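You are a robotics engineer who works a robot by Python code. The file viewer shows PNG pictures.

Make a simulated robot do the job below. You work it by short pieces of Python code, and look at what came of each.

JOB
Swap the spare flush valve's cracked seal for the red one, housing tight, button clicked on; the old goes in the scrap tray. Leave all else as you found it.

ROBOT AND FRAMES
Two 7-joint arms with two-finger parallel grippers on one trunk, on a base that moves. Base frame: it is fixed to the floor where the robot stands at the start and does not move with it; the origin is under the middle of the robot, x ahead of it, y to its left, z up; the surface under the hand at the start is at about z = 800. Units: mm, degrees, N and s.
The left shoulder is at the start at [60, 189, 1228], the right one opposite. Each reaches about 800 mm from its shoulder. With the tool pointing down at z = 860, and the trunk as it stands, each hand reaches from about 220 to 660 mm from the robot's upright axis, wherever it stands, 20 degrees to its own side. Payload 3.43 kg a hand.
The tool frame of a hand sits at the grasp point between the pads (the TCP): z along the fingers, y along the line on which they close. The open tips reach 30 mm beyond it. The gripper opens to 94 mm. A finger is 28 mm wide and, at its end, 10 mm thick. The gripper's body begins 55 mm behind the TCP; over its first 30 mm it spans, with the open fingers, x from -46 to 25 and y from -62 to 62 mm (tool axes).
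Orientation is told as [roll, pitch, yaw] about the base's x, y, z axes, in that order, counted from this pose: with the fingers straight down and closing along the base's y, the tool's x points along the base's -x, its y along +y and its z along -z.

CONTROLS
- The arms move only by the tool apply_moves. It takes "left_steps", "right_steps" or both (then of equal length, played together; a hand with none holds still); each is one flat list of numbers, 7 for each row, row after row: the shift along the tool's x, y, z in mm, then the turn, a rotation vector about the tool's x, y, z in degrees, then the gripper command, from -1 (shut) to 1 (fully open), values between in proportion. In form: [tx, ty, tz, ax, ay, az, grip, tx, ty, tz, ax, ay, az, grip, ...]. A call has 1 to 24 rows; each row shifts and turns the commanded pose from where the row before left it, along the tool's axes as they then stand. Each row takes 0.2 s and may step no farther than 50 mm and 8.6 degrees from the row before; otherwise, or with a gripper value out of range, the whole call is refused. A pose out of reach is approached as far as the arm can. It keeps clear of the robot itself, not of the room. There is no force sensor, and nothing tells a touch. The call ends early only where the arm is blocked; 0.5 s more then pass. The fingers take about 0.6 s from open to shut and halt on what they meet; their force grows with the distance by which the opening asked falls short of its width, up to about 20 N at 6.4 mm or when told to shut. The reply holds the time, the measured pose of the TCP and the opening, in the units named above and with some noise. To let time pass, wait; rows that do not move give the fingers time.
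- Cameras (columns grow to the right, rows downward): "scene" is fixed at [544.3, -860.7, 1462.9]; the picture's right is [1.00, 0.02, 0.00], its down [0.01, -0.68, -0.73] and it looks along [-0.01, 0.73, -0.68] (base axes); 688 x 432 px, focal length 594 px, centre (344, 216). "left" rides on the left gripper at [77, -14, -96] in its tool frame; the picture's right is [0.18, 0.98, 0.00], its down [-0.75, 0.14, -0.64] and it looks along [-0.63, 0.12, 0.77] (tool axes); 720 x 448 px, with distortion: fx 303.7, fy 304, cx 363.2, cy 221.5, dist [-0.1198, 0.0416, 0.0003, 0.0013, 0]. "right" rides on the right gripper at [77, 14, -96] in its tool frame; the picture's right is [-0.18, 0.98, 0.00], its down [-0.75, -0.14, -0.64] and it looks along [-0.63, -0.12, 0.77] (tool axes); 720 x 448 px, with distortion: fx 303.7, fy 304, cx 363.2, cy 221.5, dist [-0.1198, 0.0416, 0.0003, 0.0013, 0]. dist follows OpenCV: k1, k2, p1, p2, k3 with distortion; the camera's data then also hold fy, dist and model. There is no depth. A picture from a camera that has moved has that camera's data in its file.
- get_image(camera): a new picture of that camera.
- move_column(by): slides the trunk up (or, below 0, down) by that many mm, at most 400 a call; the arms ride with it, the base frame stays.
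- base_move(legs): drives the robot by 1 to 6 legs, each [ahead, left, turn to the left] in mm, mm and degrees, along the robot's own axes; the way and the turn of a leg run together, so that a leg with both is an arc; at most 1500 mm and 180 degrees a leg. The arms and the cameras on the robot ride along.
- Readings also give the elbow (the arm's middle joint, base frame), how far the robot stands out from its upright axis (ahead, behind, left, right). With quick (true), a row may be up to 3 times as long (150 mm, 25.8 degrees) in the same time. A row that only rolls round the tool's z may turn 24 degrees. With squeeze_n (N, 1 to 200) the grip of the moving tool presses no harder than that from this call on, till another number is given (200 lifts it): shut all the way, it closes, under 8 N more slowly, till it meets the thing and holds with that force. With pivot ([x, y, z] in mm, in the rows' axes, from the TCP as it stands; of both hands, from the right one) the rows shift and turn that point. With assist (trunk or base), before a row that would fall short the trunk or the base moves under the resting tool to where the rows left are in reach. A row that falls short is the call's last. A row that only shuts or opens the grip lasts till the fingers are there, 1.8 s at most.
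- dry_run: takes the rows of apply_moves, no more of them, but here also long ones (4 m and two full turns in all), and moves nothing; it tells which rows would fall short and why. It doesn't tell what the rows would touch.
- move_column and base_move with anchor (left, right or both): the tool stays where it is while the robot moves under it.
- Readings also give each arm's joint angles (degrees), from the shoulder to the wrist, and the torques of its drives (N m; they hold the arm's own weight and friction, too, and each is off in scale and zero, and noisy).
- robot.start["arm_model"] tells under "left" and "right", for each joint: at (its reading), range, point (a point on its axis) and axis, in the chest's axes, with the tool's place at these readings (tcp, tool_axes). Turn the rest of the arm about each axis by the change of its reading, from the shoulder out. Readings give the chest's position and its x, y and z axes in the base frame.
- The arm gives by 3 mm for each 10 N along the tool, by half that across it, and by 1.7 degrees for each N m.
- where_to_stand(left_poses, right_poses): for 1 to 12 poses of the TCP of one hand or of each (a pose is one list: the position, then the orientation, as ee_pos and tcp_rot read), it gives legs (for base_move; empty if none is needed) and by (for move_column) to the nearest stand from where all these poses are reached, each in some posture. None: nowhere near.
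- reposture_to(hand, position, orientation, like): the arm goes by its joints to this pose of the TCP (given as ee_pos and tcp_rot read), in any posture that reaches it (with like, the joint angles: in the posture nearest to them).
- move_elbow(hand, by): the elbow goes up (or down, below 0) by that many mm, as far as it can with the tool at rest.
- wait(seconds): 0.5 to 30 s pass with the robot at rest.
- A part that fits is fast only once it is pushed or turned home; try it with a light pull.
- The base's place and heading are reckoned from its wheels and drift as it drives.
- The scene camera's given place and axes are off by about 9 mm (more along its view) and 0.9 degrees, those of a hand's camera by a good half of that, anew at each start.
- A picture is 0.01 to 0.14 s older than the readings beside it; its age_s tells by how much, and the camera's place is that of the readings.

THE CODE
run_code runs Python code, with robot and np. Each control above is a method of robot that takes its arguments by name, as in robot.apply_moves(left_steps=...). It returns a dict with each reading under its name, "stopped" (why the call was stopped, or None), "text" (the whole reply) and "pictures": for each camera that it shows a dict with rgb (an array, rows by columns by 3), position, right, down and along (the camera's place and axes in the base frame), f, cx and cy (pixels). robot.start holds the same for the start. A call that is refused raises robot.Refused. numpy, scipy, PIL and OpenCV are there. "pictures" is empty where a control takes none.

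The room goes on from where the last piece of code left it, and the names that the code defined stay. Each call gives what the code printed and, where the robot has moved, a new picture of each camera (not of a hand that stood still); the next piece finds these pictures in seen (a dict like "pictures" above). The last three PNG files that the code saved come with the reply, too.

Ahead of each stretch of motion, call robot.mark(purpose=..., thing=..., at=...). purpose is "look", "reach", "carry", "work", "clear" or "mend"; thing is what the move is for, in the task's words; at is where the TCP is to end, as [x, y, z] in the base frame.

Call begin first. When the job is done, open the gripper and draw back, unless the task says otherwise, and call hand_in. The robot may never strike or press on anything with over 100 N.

Request:
begin()

```text
The code runs in /workdir/runs/start0.
time_s: 0.0
left_ee_pos: [460.2, 21.0, 1002.2]
left_tcp_rot: [0.0, 0.1, 0.1]
left_grip_width: 94.1
left_joint angles: [-22.7, 37.9, 18.8, 88.8, 0.0, 34.4, 22.7]
left_joint torques: [-0.23, -13.05, -8.46, -3.58, -0.07, 0.01, -0.06]
left_elbow: [288.1, 92.8, 1409.2]
right_ee_pos: [333.4, -245.8, 1013.4]
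right_tcp_rot: [0.0, 0.1, 0.1]
right_grip_width: 94.2
right_joint angles: [11.8, 16.9, 25.1, 124.1, 0.0, 13.9, -11.8]
right_joint torques: [-0.13, -8.68, -6.95, -2.68, 0.02, 0.08, 0.01]
right_elbow: [231.9, -227.3, 1476.1]
trunk travel left (down, up): [-800.0, 190.0]
robot x, y, heading: [1.6, 0.6, 0.2]
stands out: [512.0, 230.0, 274.0, 308.0]
chest position: [1.4, -1.3, 1227.1]
chest axes: [[1.0, 0.0, -0.0016], [0.0, 1.0, 0.0007], [0.0016, -0.0007, 1.0]]
at 0 s; pictures: scene, right, left
```

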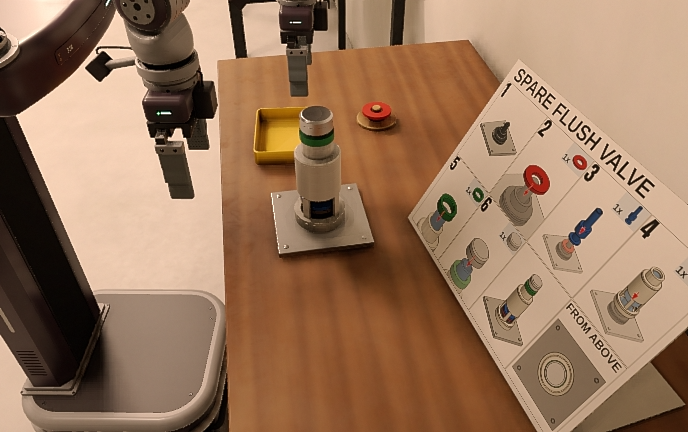

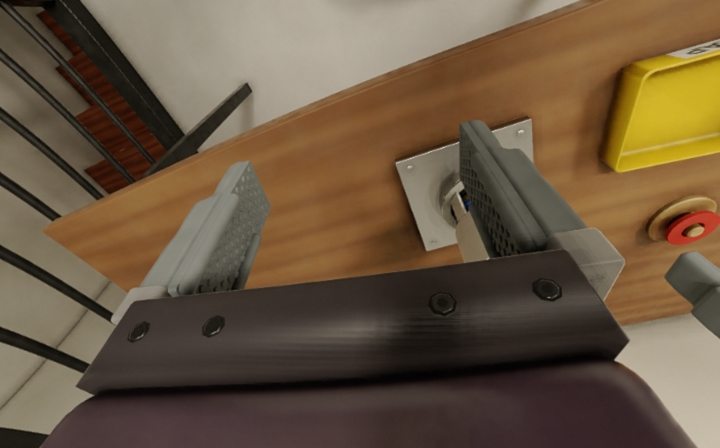

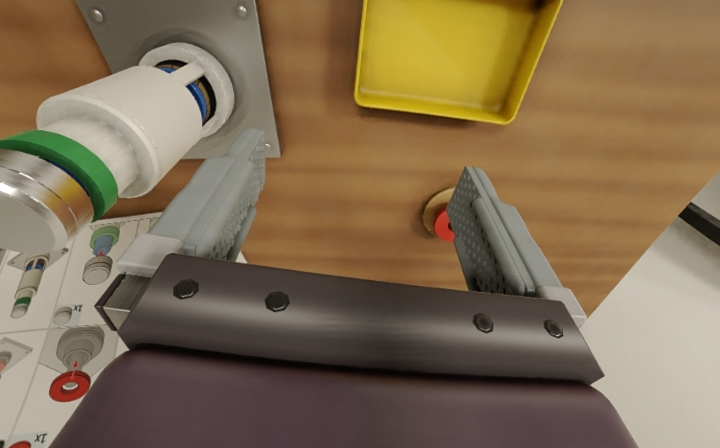

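```python
from PIL import Image
import cv2
print(robot.start.keys())
P=robot.start['pictures']
for k,v in P.items():
    print(k,{a:(b if a!='rgb' else b.shape) for a,b in v.items()})
print(robot.start['arm_model'])
def crop(img,box,s,name):
    im=Image.fromarray(img).crop(box)
    im=im.resize((int(im.width*s),int(im.height*s)),Image.LANCZOS)
    im.save(name)
crop(P['scene']['rgb'],(400,50,688,432),3.5,'a.png')
crop(P['scene']['rgb'],(240,80,420,270),6,'b.png')
crop(P['left']['rgb'],(0,0,300,448),3,'c.png')
```

```text
dict_keys(['stopped', 'text', 'time_s', 'left_ee_pos', 'left_tcp_rot', 'left_grip_width', 'left_joint angles', 'left_joint torques', 'left_elbow', 'right_ee_pos', 'right_tcp_rot', 'right_grip_width', 'right_joint angles', 'right_joint torques', 'right_elbow', 'trunk travel left (down, up)', 'robot x, y, heading', 'stands out', 'chest position', 'chest axes', 'pictures', 'arm_model'])
scene {'position': array([ 544.3, -860.7, 1462.9]), 'right': array([0.9998, 0.0195, 0.    ]), 'down': array([ 0.0132, -0.6799, -0.7332]), 'along': array([-0.0143,  0.7331, -0.68  ]), 'f': 593.5, 'cx': 344.0, 'cy': 216.0, 'age_s': 0.021, 'rgb': (432, 688, 3)}
right {'position': array([ 256.6, -232.2, 1110.5]), 'right': array([ 1.837e-01,  9.830e-01, -8.000e-04]), 'down': array([ 0.7545, -0.1405,  0.6411]), 'along': array([ 0.6301, -0.1183, -0.7675]), 'f': 303.7, 'cx': 363.2, 'cy': 221.5, 'fy': 304.0, 'dist': array([-0.1198,  0.0416,  0.0003,  0.0013,  0.    ]), 'model': 'radial', 'age_s': 0.017, 'rgb': (448, 720, 3)}
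left {'position': array([ 382.1,    7.6, 1098.4]), 'right': array([-1.852e-01,  9.827e-01, -8.000e-04]), 'down': array([0.753 , 0.1425, 0.6424]), 'along': array([ 0.6314,  0.1184, -0.7664]), 'f': 303.7, 'cx': 363.2, 'cy': 221.5, 'fy': 304.0, 'dist': array([-0.1198,  0.0416,  0.0003,  0.0013,  0.    ]), 'model': 'radial', 'age_s': 0.019, 'rgb': (448, 720, 3)}
{'left': {'at': [-22.7, 37.94, 18.81, 88.77, -0.03, 34.45, 22.72], 'range': [[-129.0, 129.0], [-18.0, 155.0], [-26.0, 95.0], [2.0, 147.0], [-164.0, 164.0], [-115.0, 55.0], [-172.0, 172.0]], 'point': [[58.2, 189.6, -99.6], [58.0, 189.7, 0.4], [147.8, 152.1, 125.8], [287.8, 93.6, 184.1], [359.4, 63.6, 132.5], [455.7, 23.3, -18.9], [455.9, 23.2, -88.9]], 'axis': [[-0.0016, 0.0007, 1.0], [0.3859, 0.9225, 0.0], [0.3859, 0.9225, 0.0], [0.3859, 0.9225, 0.0], [-0.5237, 0.2191, 0.8233], [0.3863, 0.9224, 0.0003], [-0.0023, 0.0007, 1.0]], 'slides': [False, False, False, False, False, False, False], 'tcp': [456.2, 23.2, -223.9], 'tool_axes': [[-1.0, 0.0001, -0.0023], [0.0001, 1.0, -0.0007], [0.0023, -0.0007, -1.0]]}, 'right': {'at': [11.79, 16.86, 25.06, 124.12, 0.02, 13.91, -11.81], 'range': [[-129.0, 129.0], [-18.0, 155.0], [-26.0, 95.0], [2.0, 147.0], [-164.0, 164.0], [-115.0, 55.0], [-172.0, 172.0]], 'point': [[58.2, -188.1, -99.4], [58.0, -188.0, 0.6], [102.8, -197.3, 152.6], [231.8, -224.2, 247.8], [285.3, -235.3, 172.3], [329.0, -244.5, -6.1], [329.1, -244.6, -76.1]], 'axis': [[0.0016, -0.0007, -1.0], [0.2042, 0.9789, -0.0003], [0.2042, 0.9789, -0.0003], [0.2042, 0.9789, -0.0003], [0.2376, -0.0499, -0.9701], [0.2045, 0.9789, -0.0003], [0.0023, -0.0008, -1.0]], 'slides': [False, False, False, False, False, False, False], 'tcp': [329.4, -244.7, -211.1], 'tool_axes': [[-1.0, -0.0001, -0.0023], [-0.0001, 1.0, -0.0008], [0.0023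, -0.0008, -1.0]]}}
at 0 s; pictures: a.png, b.png, c.png
```

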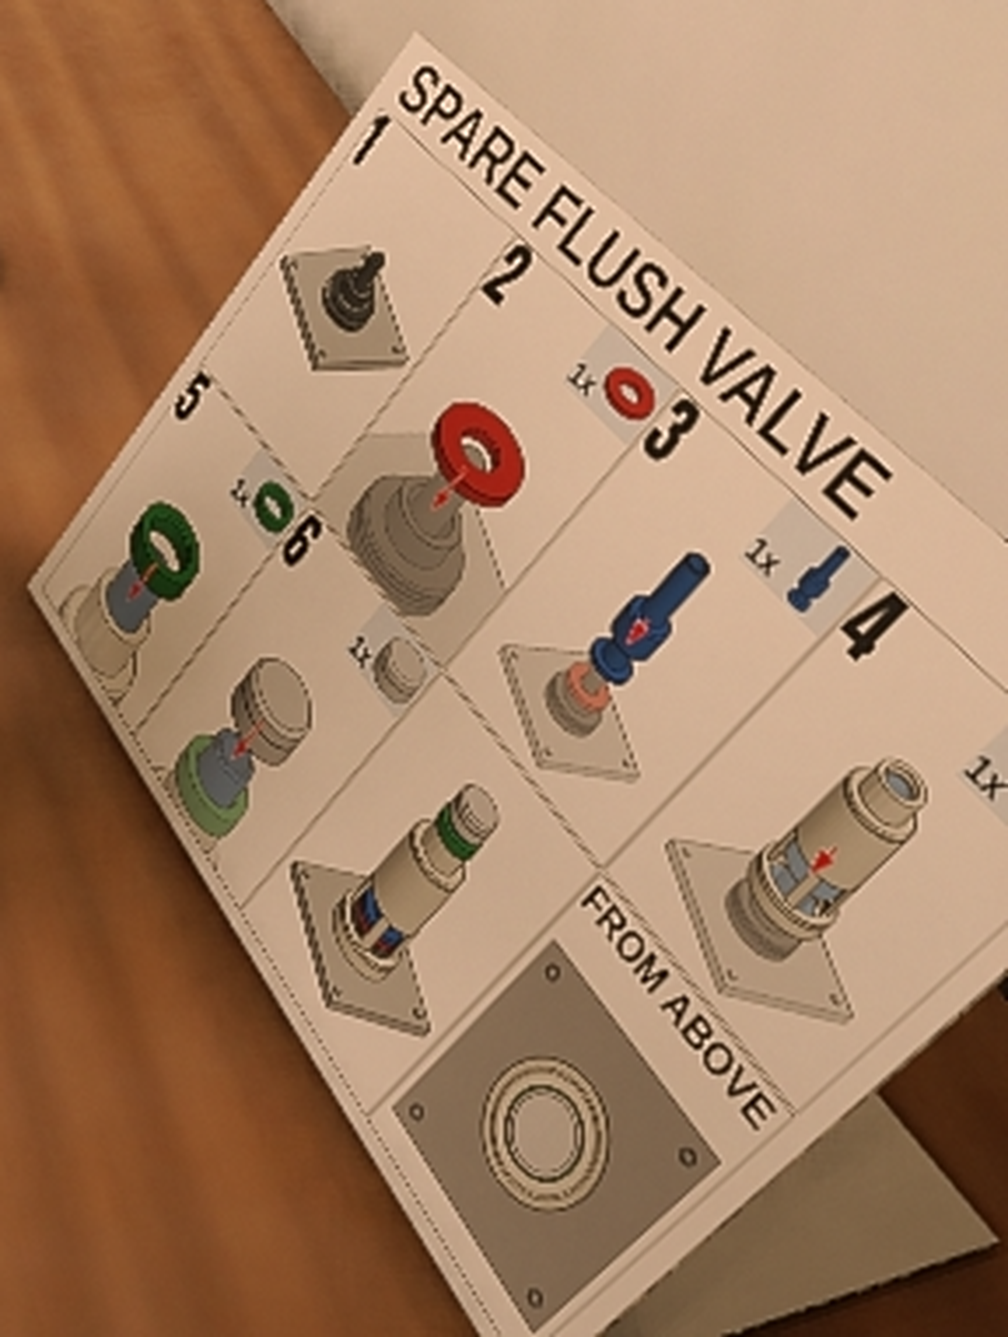

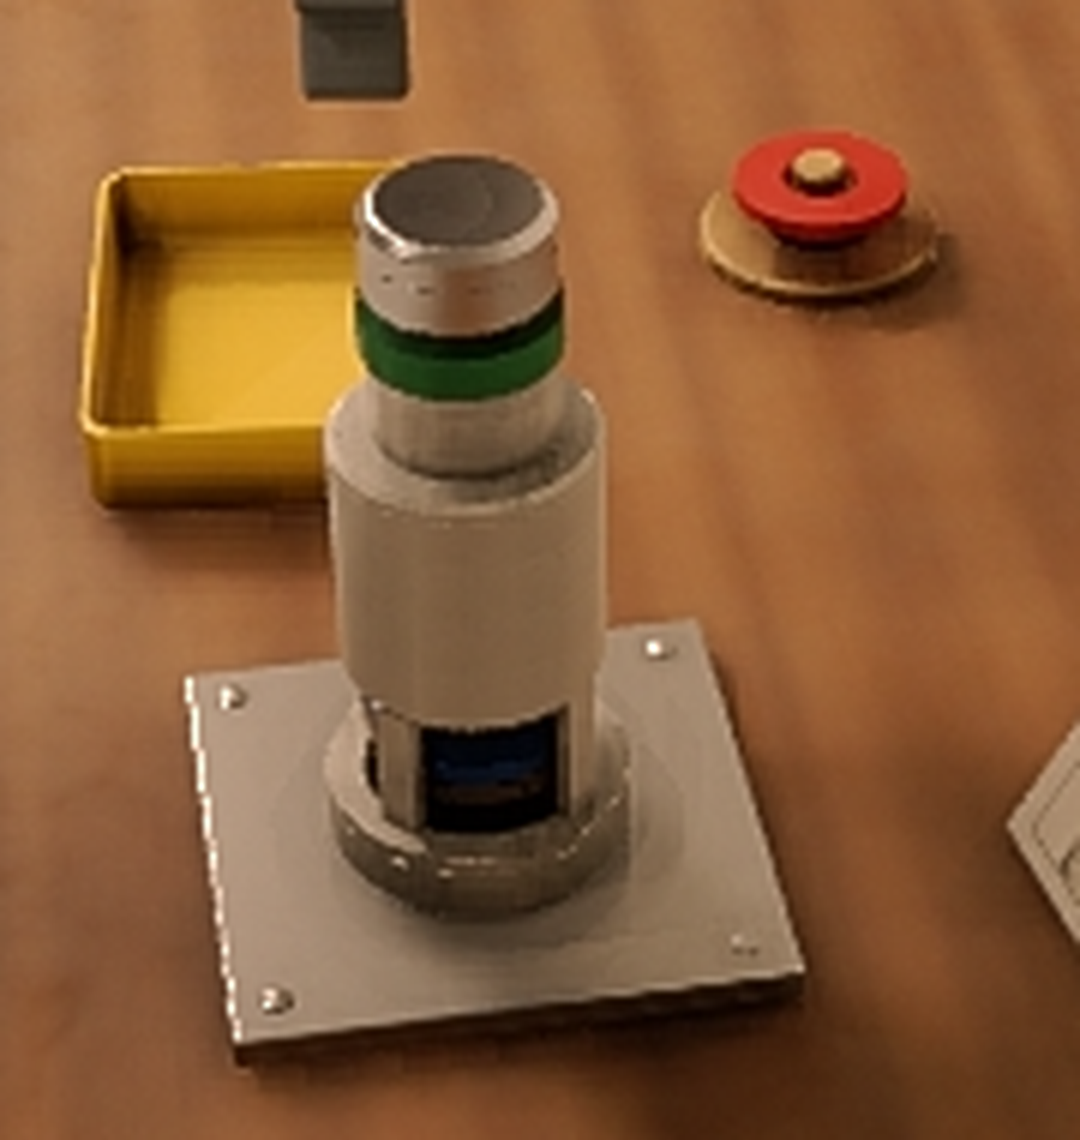

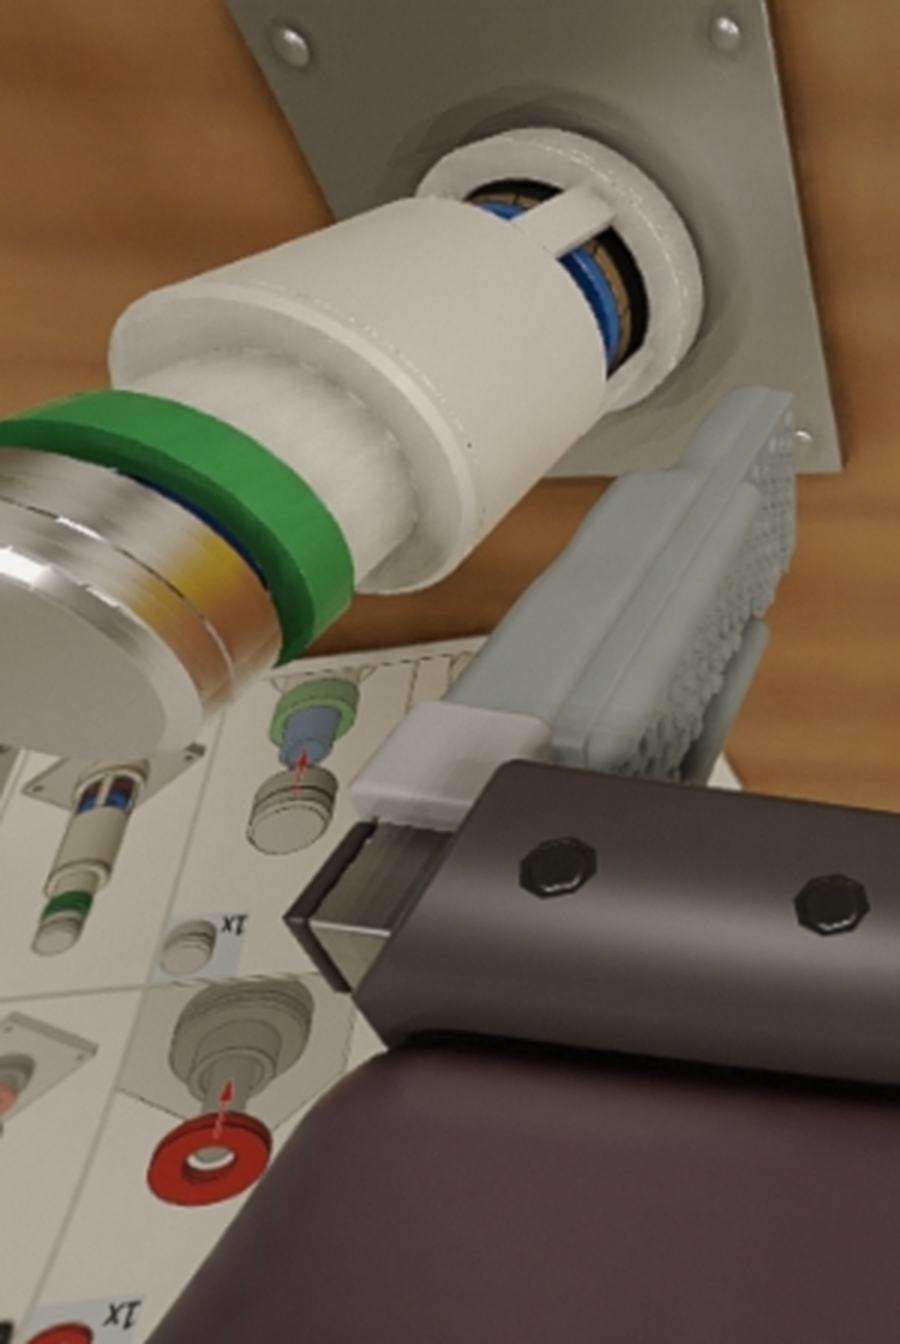

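```python
from scipy.spatial.transform import Rotation as Rot
def ray(cam,u,v):
    if 'dist' in cam:
        K=np.array([[cam['f'],0,cam['cx']],[0,cam['fy'],cam['cy']],[0,0,1.]])
        p=cv2.undistortPointsIter(np.array([[[u,v]]],float),K,np.array(cam['dist']),None,None,(3,50,1e-9))[0,0]
    else: p=[(u-cam['cx'])/cam['f'],(v-cam['cy'])/cam['f']]
    d=cam['along']+p[0]*cam['right']+p[1]*cam['down']
    return np.array(cam['position']),d/np.linalg.norm(d)
def onz(cam,u,v,z):
    o,d=ray(cam,u,v); return o+d*(z-o[2])/d[2]
def proj(cam,X):
    X=np.atleast_2d(X)-cam['position']
    z=X@cam['along']; x=X@cam['right']/z; y=X@cam['down']/z
    if 'dist' in cam:
        k1,k2,p1,p2,k3=cam['dist']; r2=x*x+y*y; g=1+k1*r2+k2*r2**2
        x,y=x*g+2*p1*x*y+p2*(r2+2*x*x), y*g+p1*(r2+2*y*y)+2*p2*x*y
    return np.c_[cam['cx']+cam['f']*x,cam['cy']+cam.get('fy',cam['f'])*y]
def tri(*obs):
    A=np.zeros((3,3));b=np.zeros(3);R=[]
    for c,u,v in obs:
        o,d=ray(c,u,v);M=np.eye(3)-np.outer(d,d);A+=M;b+=M@o;R.append((M,o))
    X=np.linalg.solve(A,b)
    return X,[round(float(np.linalg.norm(M@(X-o))),1) for M,o in R]
np.set_printoptions(precision=1,suppress=True)
S0,L0,R0=P['scene'],P['left'],P['right']
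ims=[robot.get_image(camera='scene')['pictures']['scene']['rgb'].astype(float) for i in range(8)]
avg=np.mean(ims,0).astype(np.uint8)
src=np.float32([[519,59],[408,217],[560,453],[728,222]])
dst=np.float32([[20,20],[20,900],[1400,900],[1400,20]])
H=cv2.getPerspectiveTransform(src,dst)
Image.fromarray(cv2.warpPerspective(avg,H,(1440,940),flags=cv2.INTER_CUBIC)).save('a.png')
crop(avg,(260,90,390,270),7,'b.png')
crop(R0['rgb'],(380,30,720,290),4,'c.png')
```

```text
at 0 s; pictures: a.png, b.png, c.png
```

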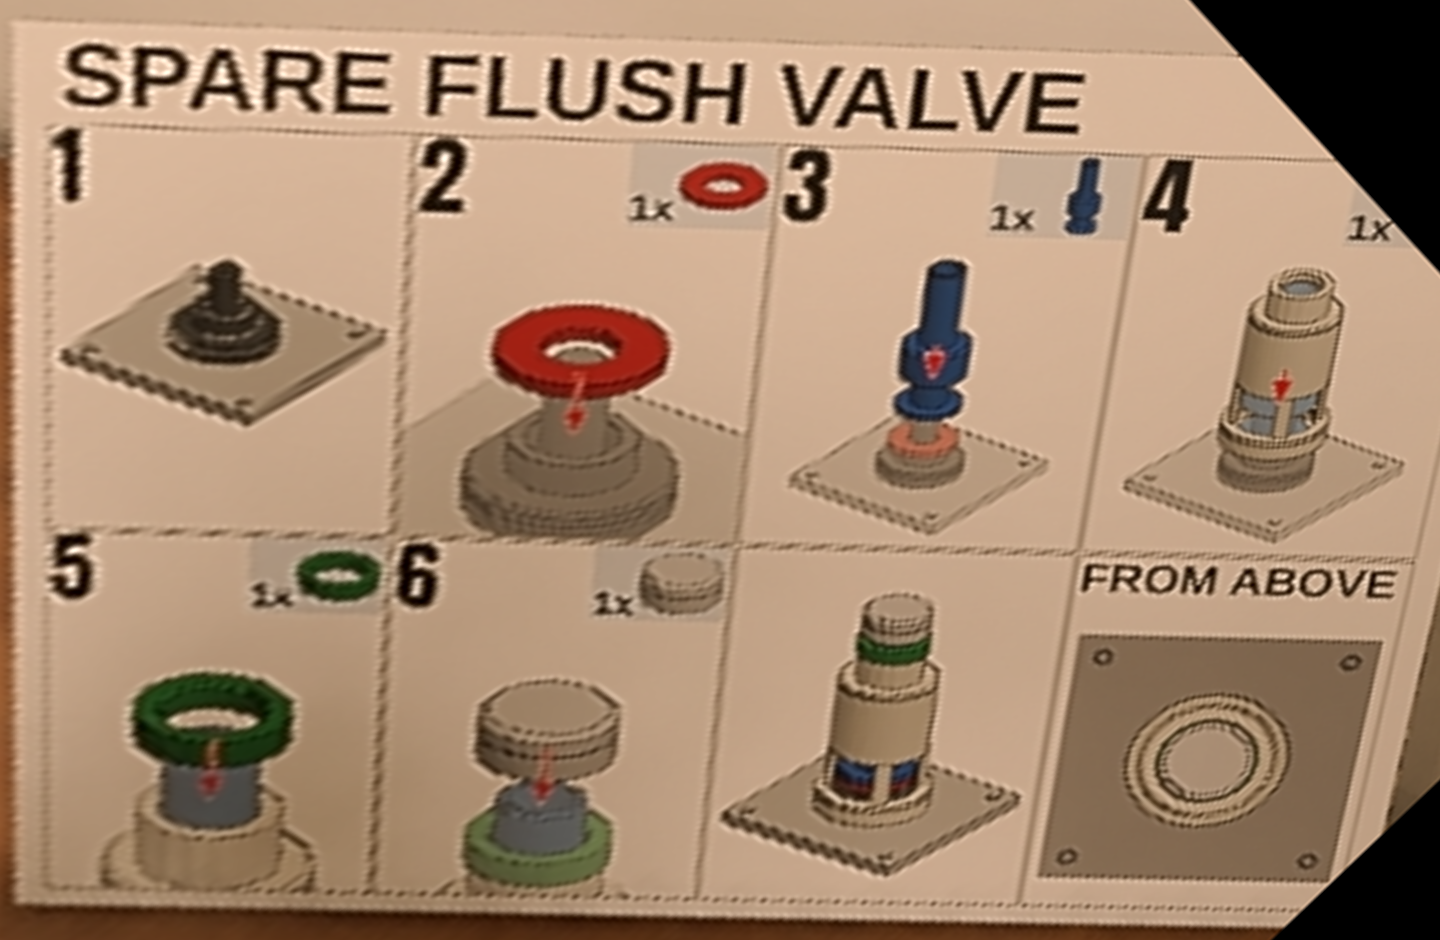

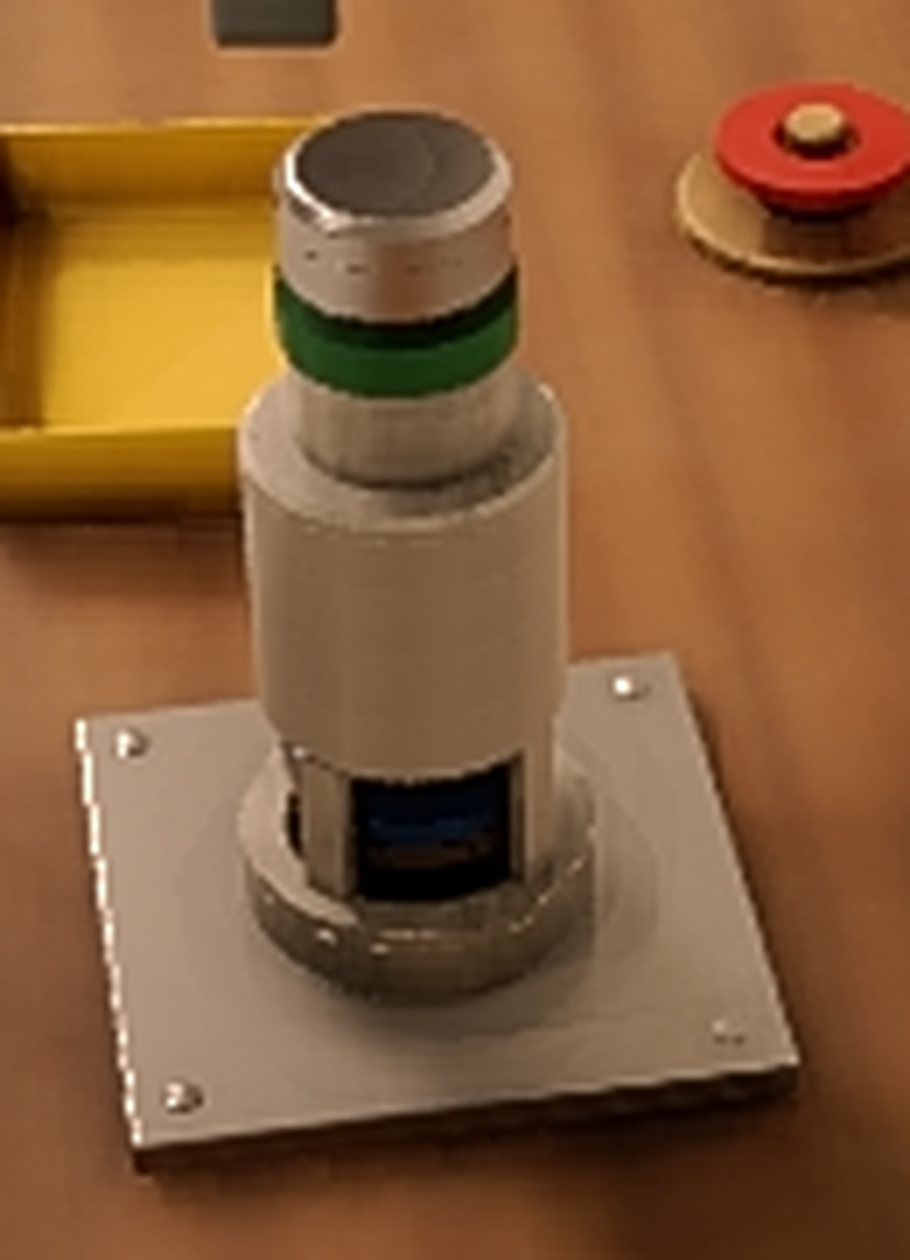

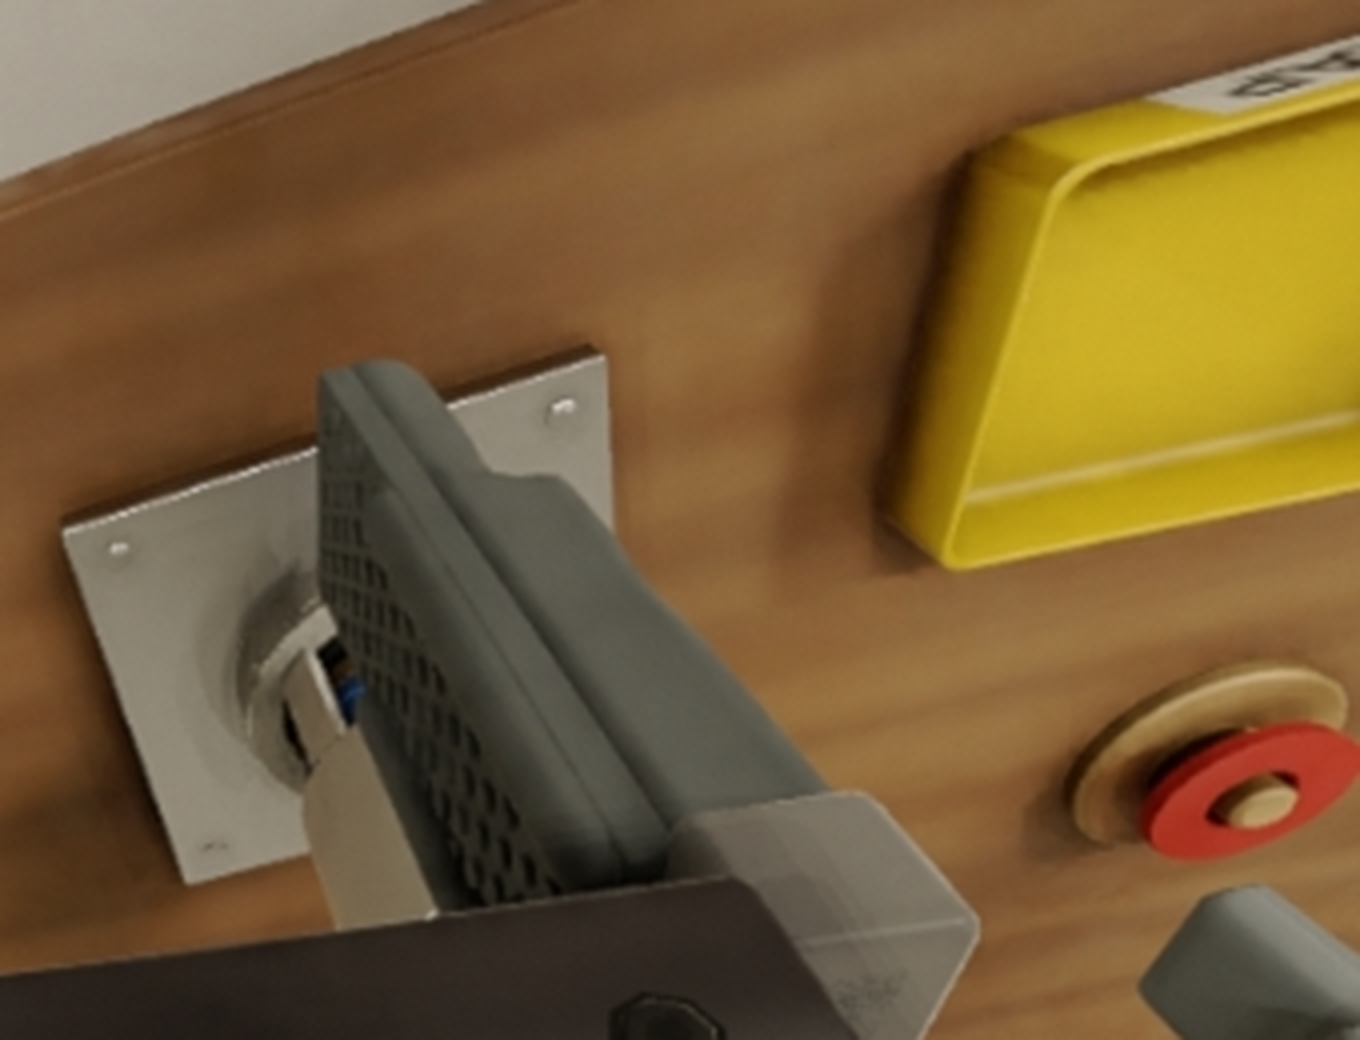

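```python
obs={
'A':[(S0,278.7,196.0),(R0,520.5,132),(L0,242,11)],
'B':[(S0,349.4,188.0),(L0,267.7,146)],
'C':[(S0,285.9,246.4),(R0,409.75,167.25),(L0,97,15.3)],
'D':[(S0,364,237.1),(R0,433.3,241.5)],
'cA':[(S0,271,192.9),(R0,531.25,119)],
'cB':[(S0,356.1,183.1),(L0,281,157)],
'cC':[(S0,279.3,254),(R0,395.75,162.5)],
'cD':[(S0,374,241.1),(R0,426.75,251)],
'peg':[(S0,260+815/7,90+122/7),(R0,380+1263/4,30+805/4)],
}
for k,o in obs.items(): print(k,*tri(*o))
for n,(u,v) in dict(bl=(408,217),br=(545,432),t1=(218,61),t2=(470,40),t3=(228,430),tray1=(255,162),tray2=(258,120)).items(): print(n,onz(S0,u,v,800))
crop(L0['rgb'],(330,0,600,260),4,'a.png')
crop(avg,(230,0,420,180),6,'b.png')
```

```text
A [417.8 -89.5 797. ] [3.4, 4.4, 2.2]
B [541.  -68.8 797.1] [3.1, 3.1]
C [ 441.1 -214.5  799.6] [1.8, 2.9, 2.1]
D [ 564.3 -190.6  799. ] [2.4, 2.4]
cA [404.1 -75.2 791.3] [4.0, 4.0]
cB [552.5 -54.1 796.3] [3.1, 3.1]
cC [ 432.8 -227.7  795.1] [1.5, 1.5]
cD [ 579.9 -200.9  800.7] [2.4, 2.4]
peg [590.  164.2 819.7] [7.1, 7.1]
bl [ 635.3 -146.4  800. ]
br [ 774.7 -516.1  800. ]
t1 [232.2 369.4 800. ]
t2 [822.4 484.8 800. ]
t3 [ 400.4 -520.9  800. ]
tray1 [365.5  -4.6 800. ]
tray2 [353.8 131.5 800. ]
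at 0 s; pictures: a.png, b.png
```

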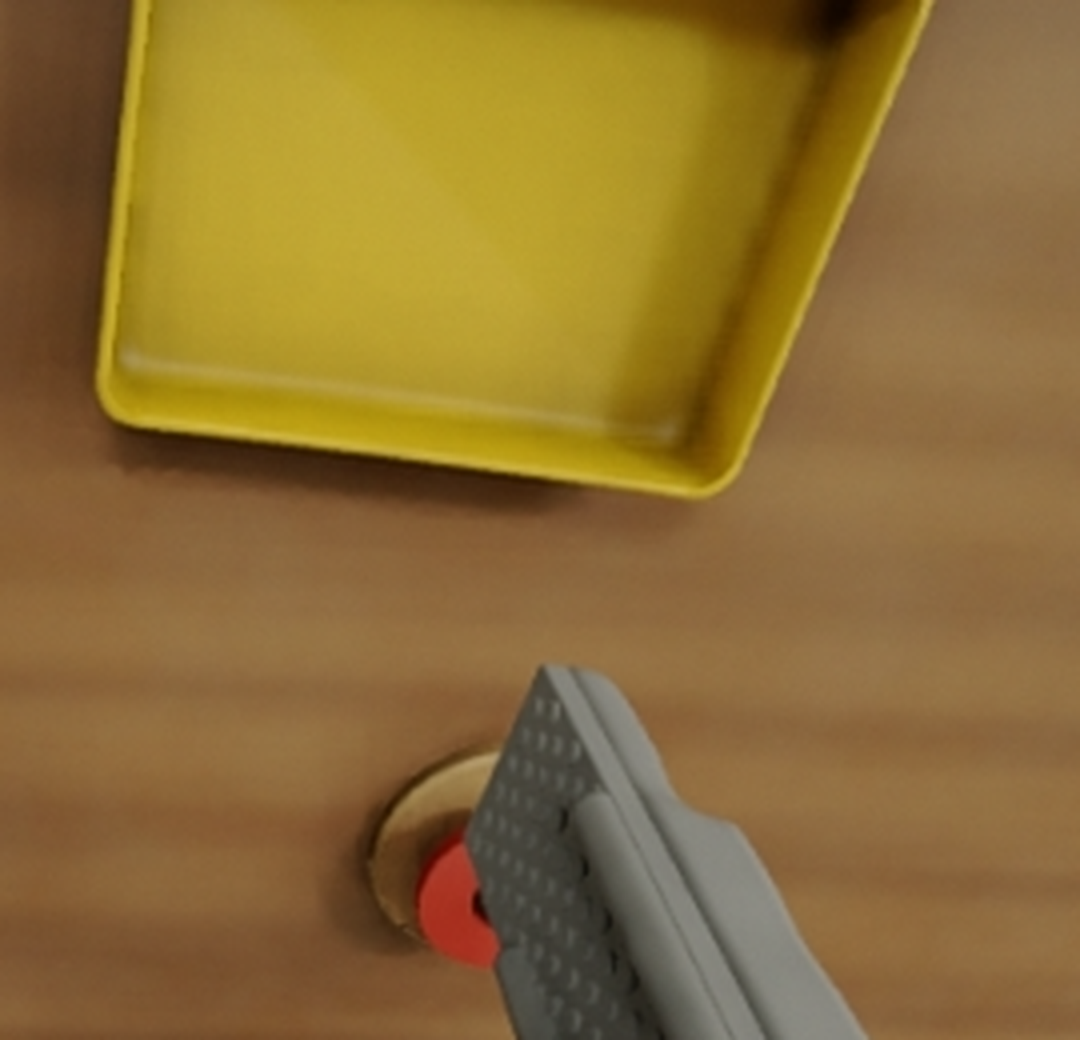

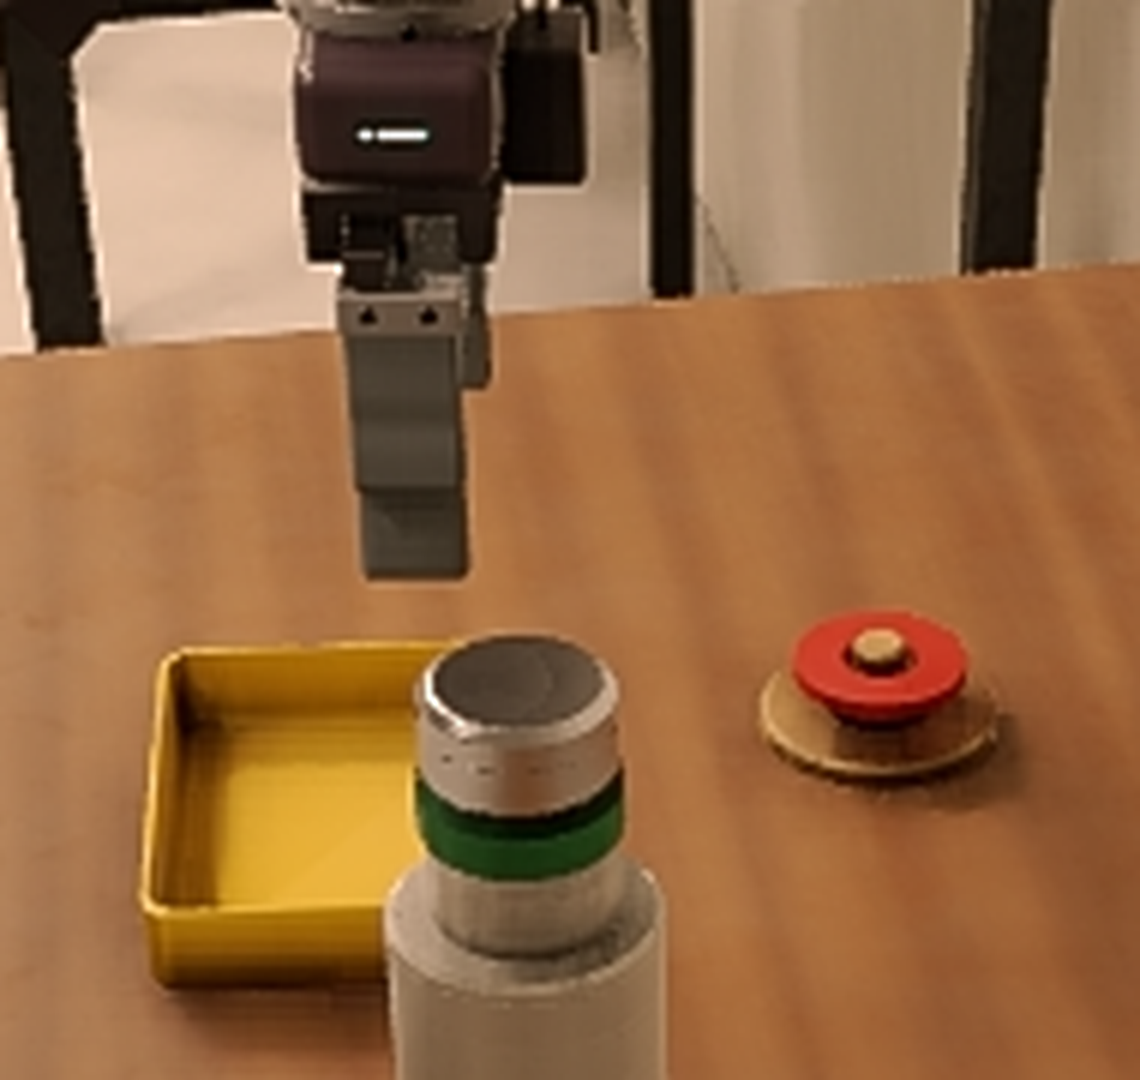

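```python
from PIL import ImageDraw
R_0=np.diag([-1.,1,-1])
def Rof(rpy): return Rot.from_euler('xyz',rpy,degrees=True).as_matrix()@R_0
st=robot.start
def pose(r,h): return np.array(r[h+'_ee_pos'],float),Rof(r[h+'_tcp_rot'])
def overlay(cam,polys,box,s,name,img=None,pts=None):
    im=Image.fromarray(cam['rgb'] if img is None else img).crop(box)
    im=im.resize((int(im.width*s),int(im.height*s)),Image.BICUBIC)
    d=ImageDraw.Draw(im)
    for X in polys:
        uv=(proj(cam,X)-np.array(box[:2]))*s
        d.line([tuple(p) for p in uv],fill=(0,255,255),width=1)
    if pts is not None:
        for p in (proj(cam,pts)-np.array(box[:2]))*s:
            d.line([p[0]-5,p[1],p[0]+5,p[1]],fill=(255,0,255)); d.line([p[0],p[1]-5,p[0],p[1]+5],fill=(255,0,255))
    if name: im.save(name)
    return im
def fingers(p,R,w):
    out=[]
    for s in(-1,1):
        for y in (w/2,w/2+10):
            out.append(np.array([[14,s*y,-20],[14,s*y,30],[-14,s*y,30],[-14,s*y,-20]])@R.T+p)
    return out
fl=fingers(*pose(st,'left'),94.1); fr=fingers(*pose(st,'right'),94.2)
overlay(S0,fl+fr,(130,30,340,210),6,'a.png',img=avg)
overlay(L0,fl,(160,100,580,320),3.3,'b.png')
overlay(R0,fr,(160,100,580,320),3.3,'c.png')
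```

```text
at 0 s; pictures: a.png, b.png, c.png
```

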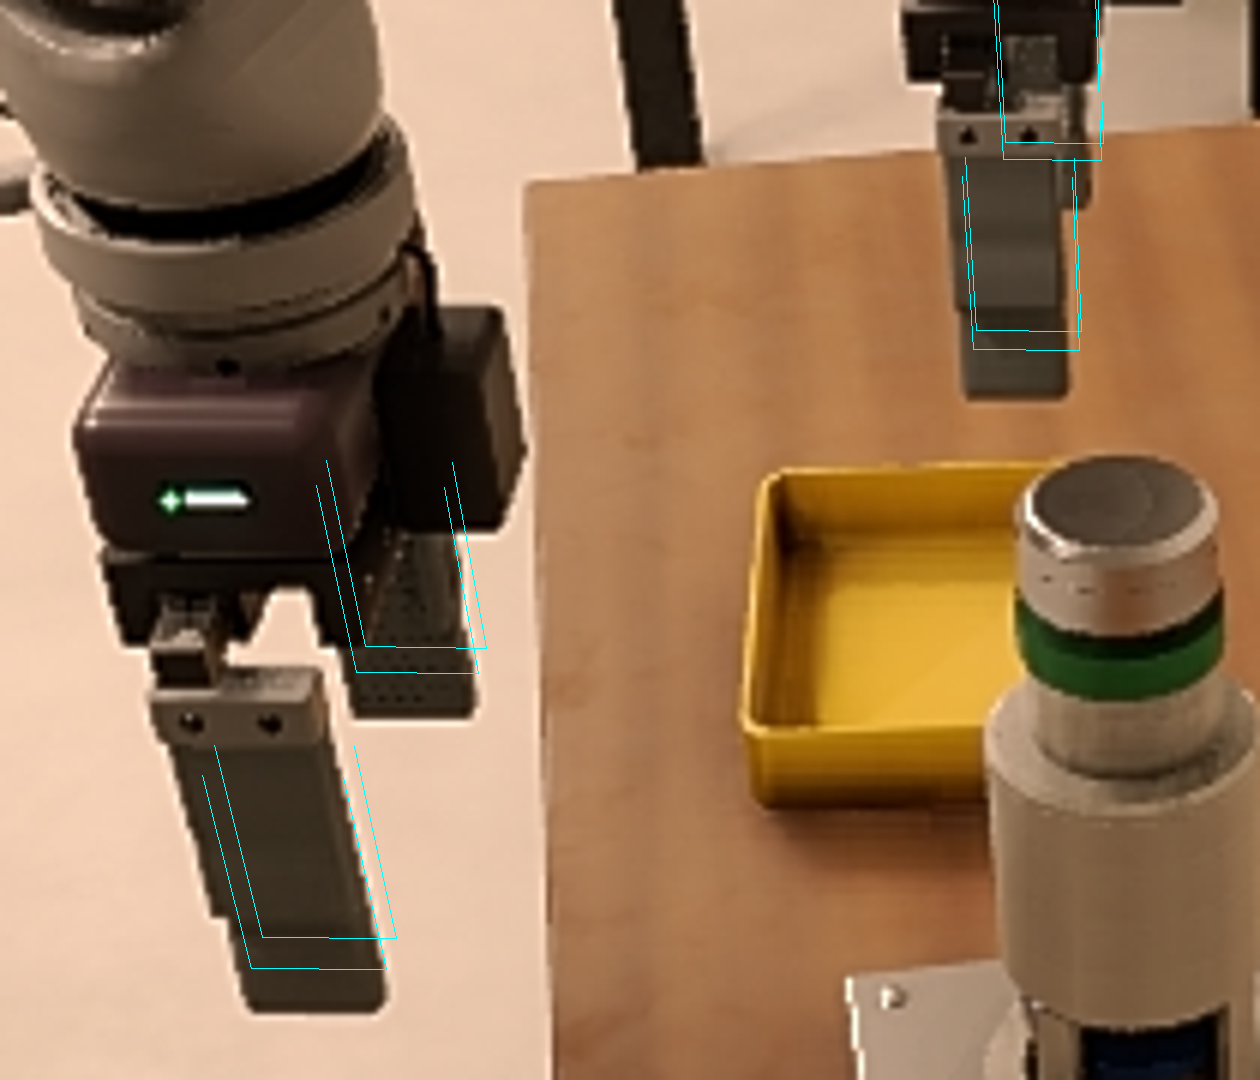

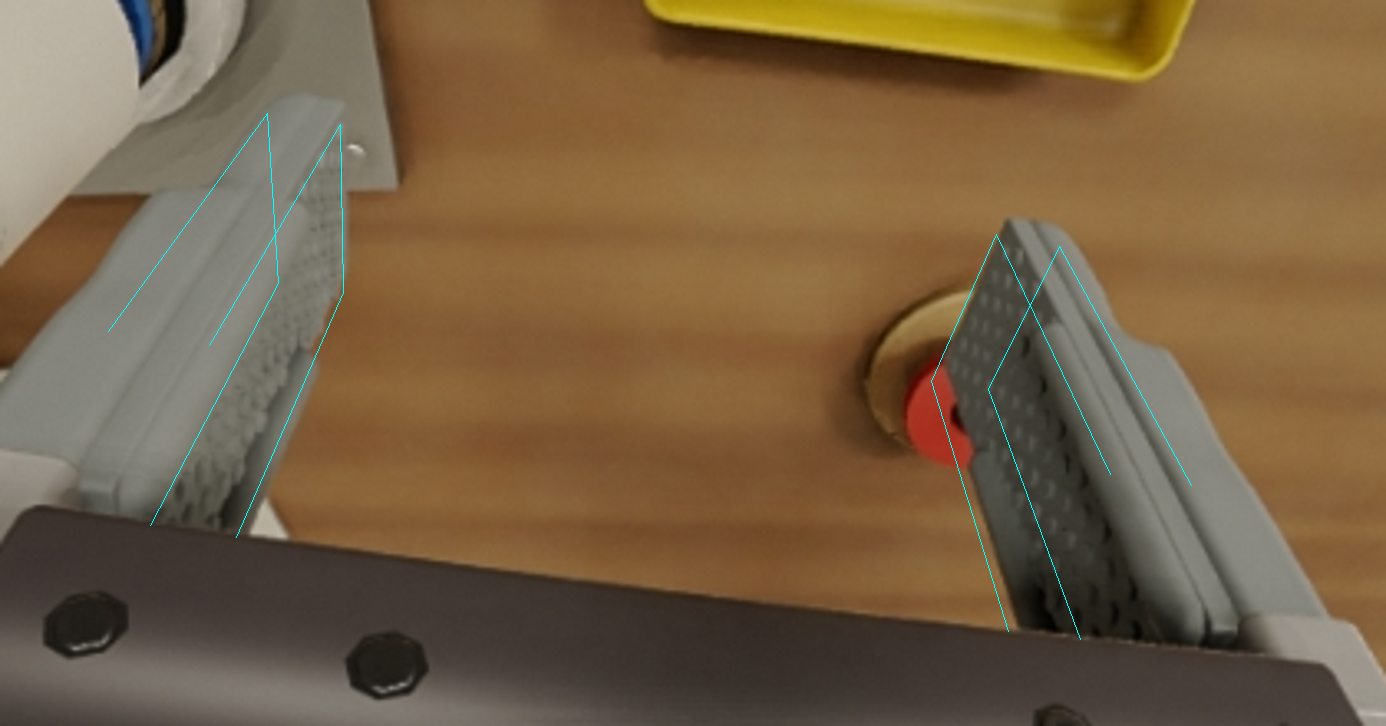

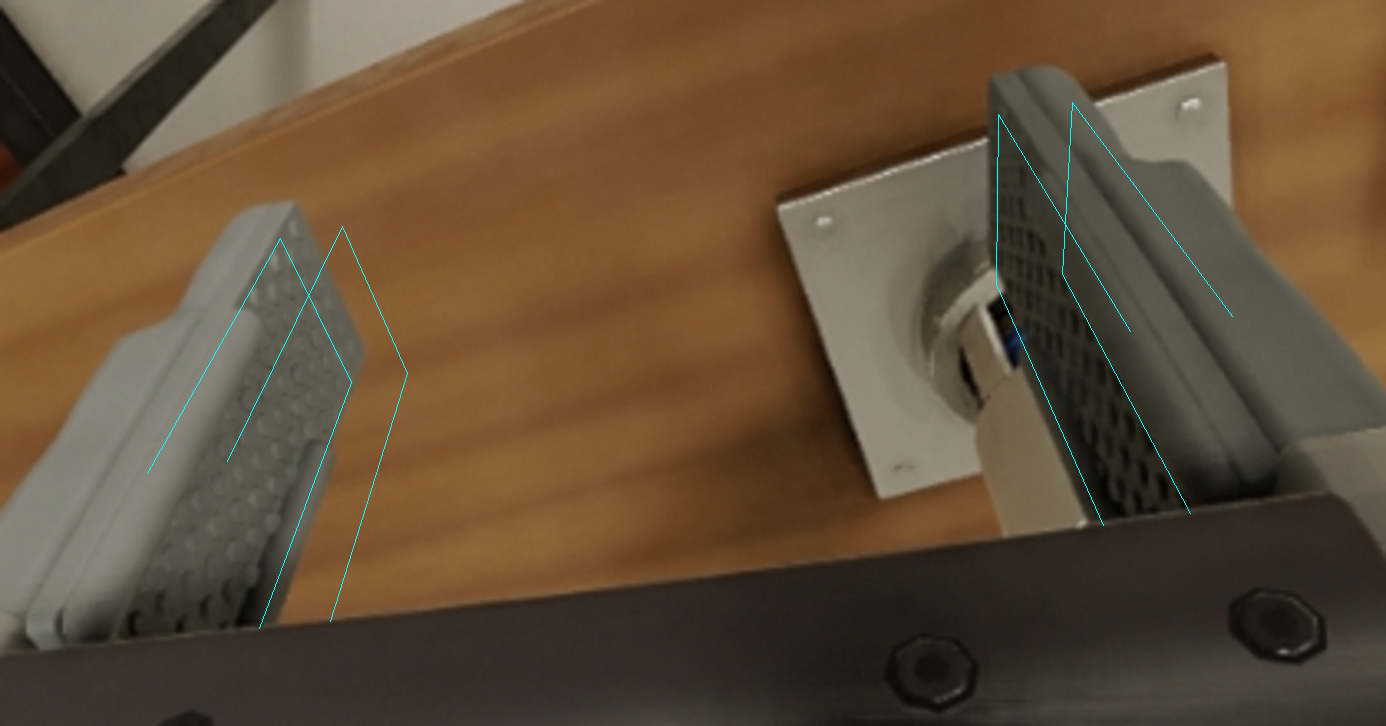

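```python
a=Image.new('RGB',(1280,640))
SL=[(186,289),(276,301),(483,323),(553,328)];SR=[(138,332),(213,326),(441,302),(546,289)]
for j,(cam,S) in enumerate([(L0,SL),(R0,SR)]):
    for i,(u,v) in enumerate(S):
        im=Image.fromarray(np.clip(cam['rgb']*2.0,0,255).astype(np.uint8)).crop((u-20,v-20,u+20,v+20)).resize((320,320),Image.BICUBIC)
        a.paste(im,(i*320,j*320))
a.save('a.png')
a=Image.new('RGB',(1280,960))
for j,(cam,S) in enumerate([(L0,[(262,155),(455,188)]),(R0,[(260,183),(460,150)])]):
    for i,(u,v) in enumerate(S):
        im=Image.fromarray(np.clip(cam['rgb']*1.5,0,255).astype(np.uint8)).crop((u-40,v-40,u+40,v+40)).resize((480,480),Image.BICUBIC)
        a.paste(im,(i*640,j*480))
a.save('b.png')
```

```text
at 0 s; pictures: a.png, b.png
```

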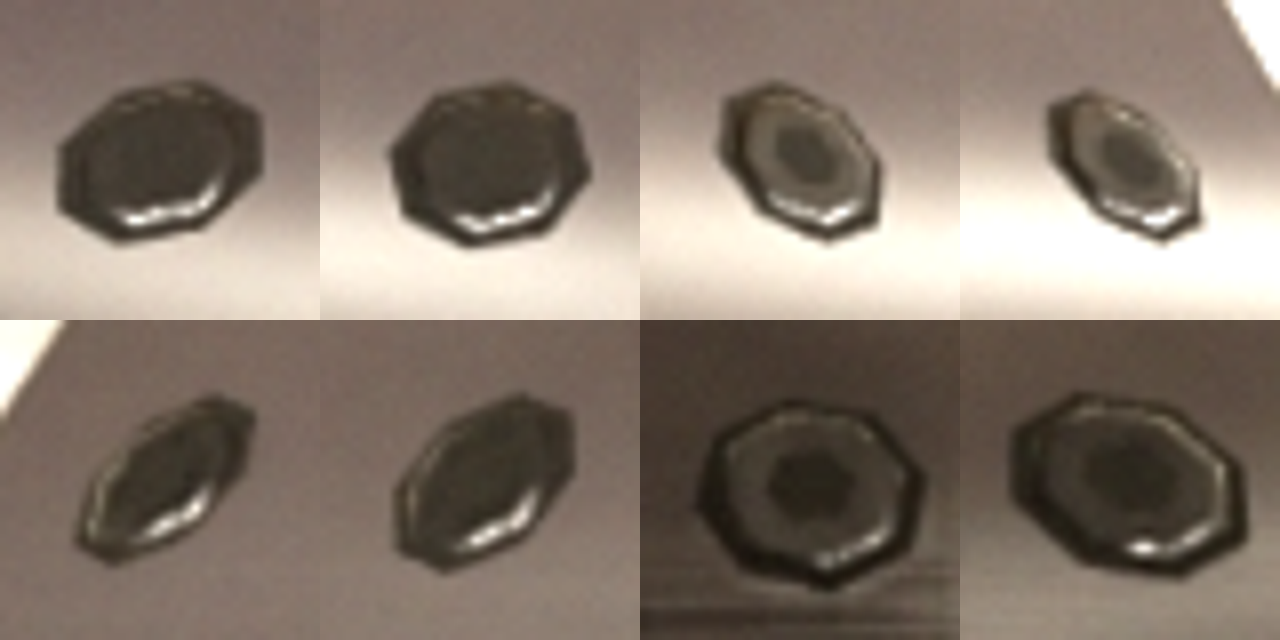

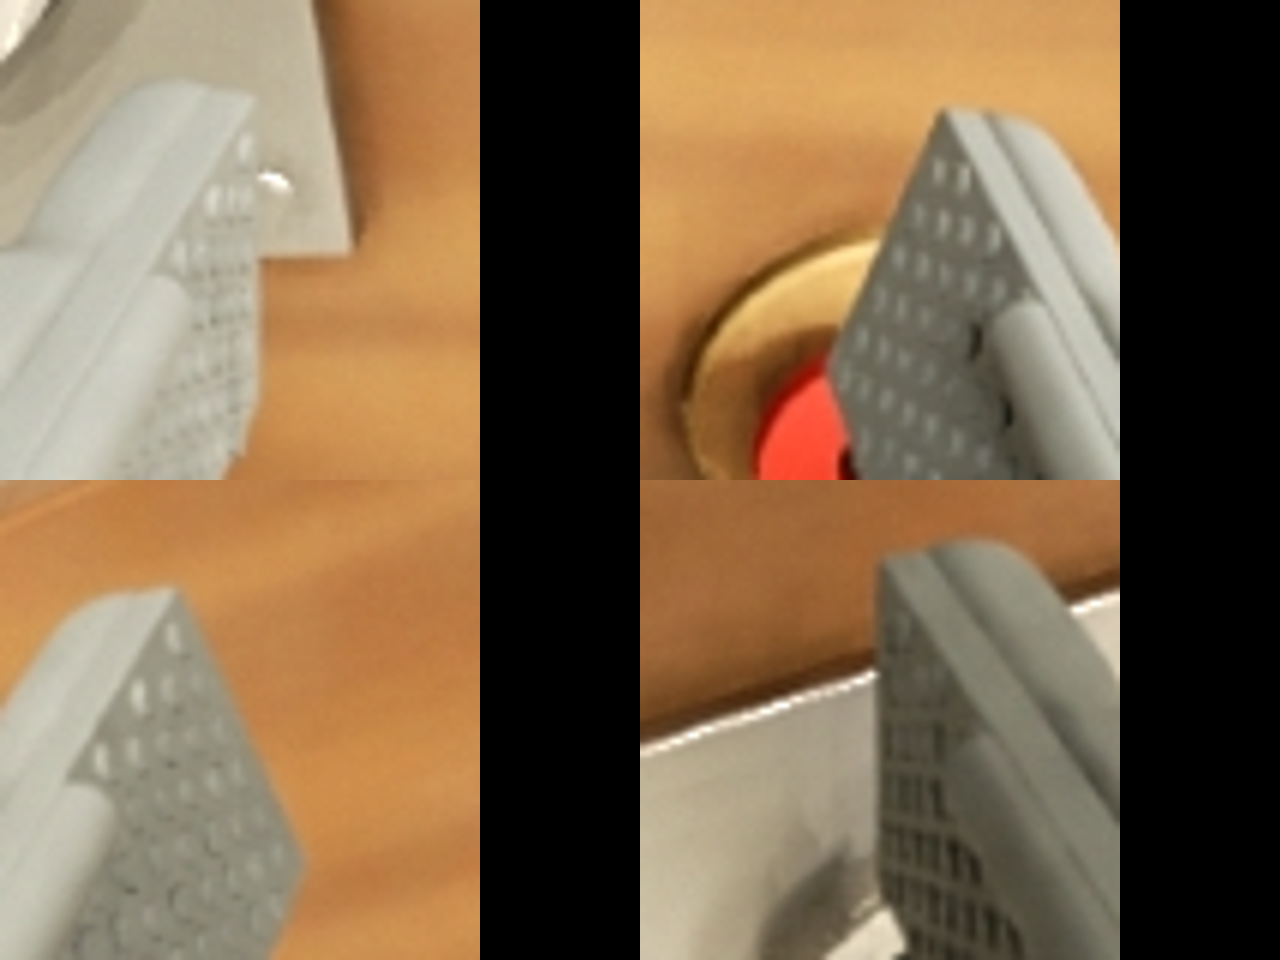

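```python
from scipy.optimize import least_squares
rs=[robot.get_image(camera='right') for i in range(6)]
print(rs[0].keys())
np.set_printoptions(precision=2,suppress=True)
for r in rs: print(r['pictures']['right']['position'],r['pictures']['right']['along']*100,r.get('right_ee_pos'))
def camR(c): 
    M=np.c_[c['right'],c['down'],c['along']]; U,_,Vt=np.linalg.svd(M); return U@Vt
def corr(c,d):
    R=camR(c); R2=R@Rot.from_rotvec(np.radians(d[3:])).as_matrix()
    o={k:v for k,v in c.items()}
    o['position']=np.array(c['position'])+R@d[:3]; o['right'],o['down'],o['along']=R2.T
    return o
MOUNT={}
for h,c,s in(('left',L0,-1),('right',R0,1)):
    p,R=pose(st,h)
    print(h,R.T@(c['position']-p),R.T@camR(c)*100)
```

```text
dict_keys(['stopped', 'text', 'taken', 'pictures'])
[ 256.6 -232.2 1110.5] [ 63.01 -11.83 -76.75] None
[ 256.6 -232.2 1110.5] [ 63.01 -11.83 -76.75] None
[ 256.6 -232.2 1110.5] [ 63.01 -11.83 -76.75] None
[ 256.6 -232.2 1110.5] [ 63.01 -11.83 -76.75] None
[ 256.6 -232.2 1110.5] [ 63.01 -11.83 -76.75] None
[ 256.6 -232.2 1110.5] [ 63.01 -11.83 -76.75] None
left [ 78.29 -13.26 -96.06] [[ 18.35 -75.21 -63.29]
 [ 98.3   14.12  11.73]
 [  0.11 -64.37  76.53]]
right [ 76.95  13.73 -96.97] [[-18.54 -75.31 -63.12]
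 [ 98.27 -14.18 -11.94]
 [  0.04 -64.24  76.64]]
at 0 s; pictures: none, as the robot has not moved
```

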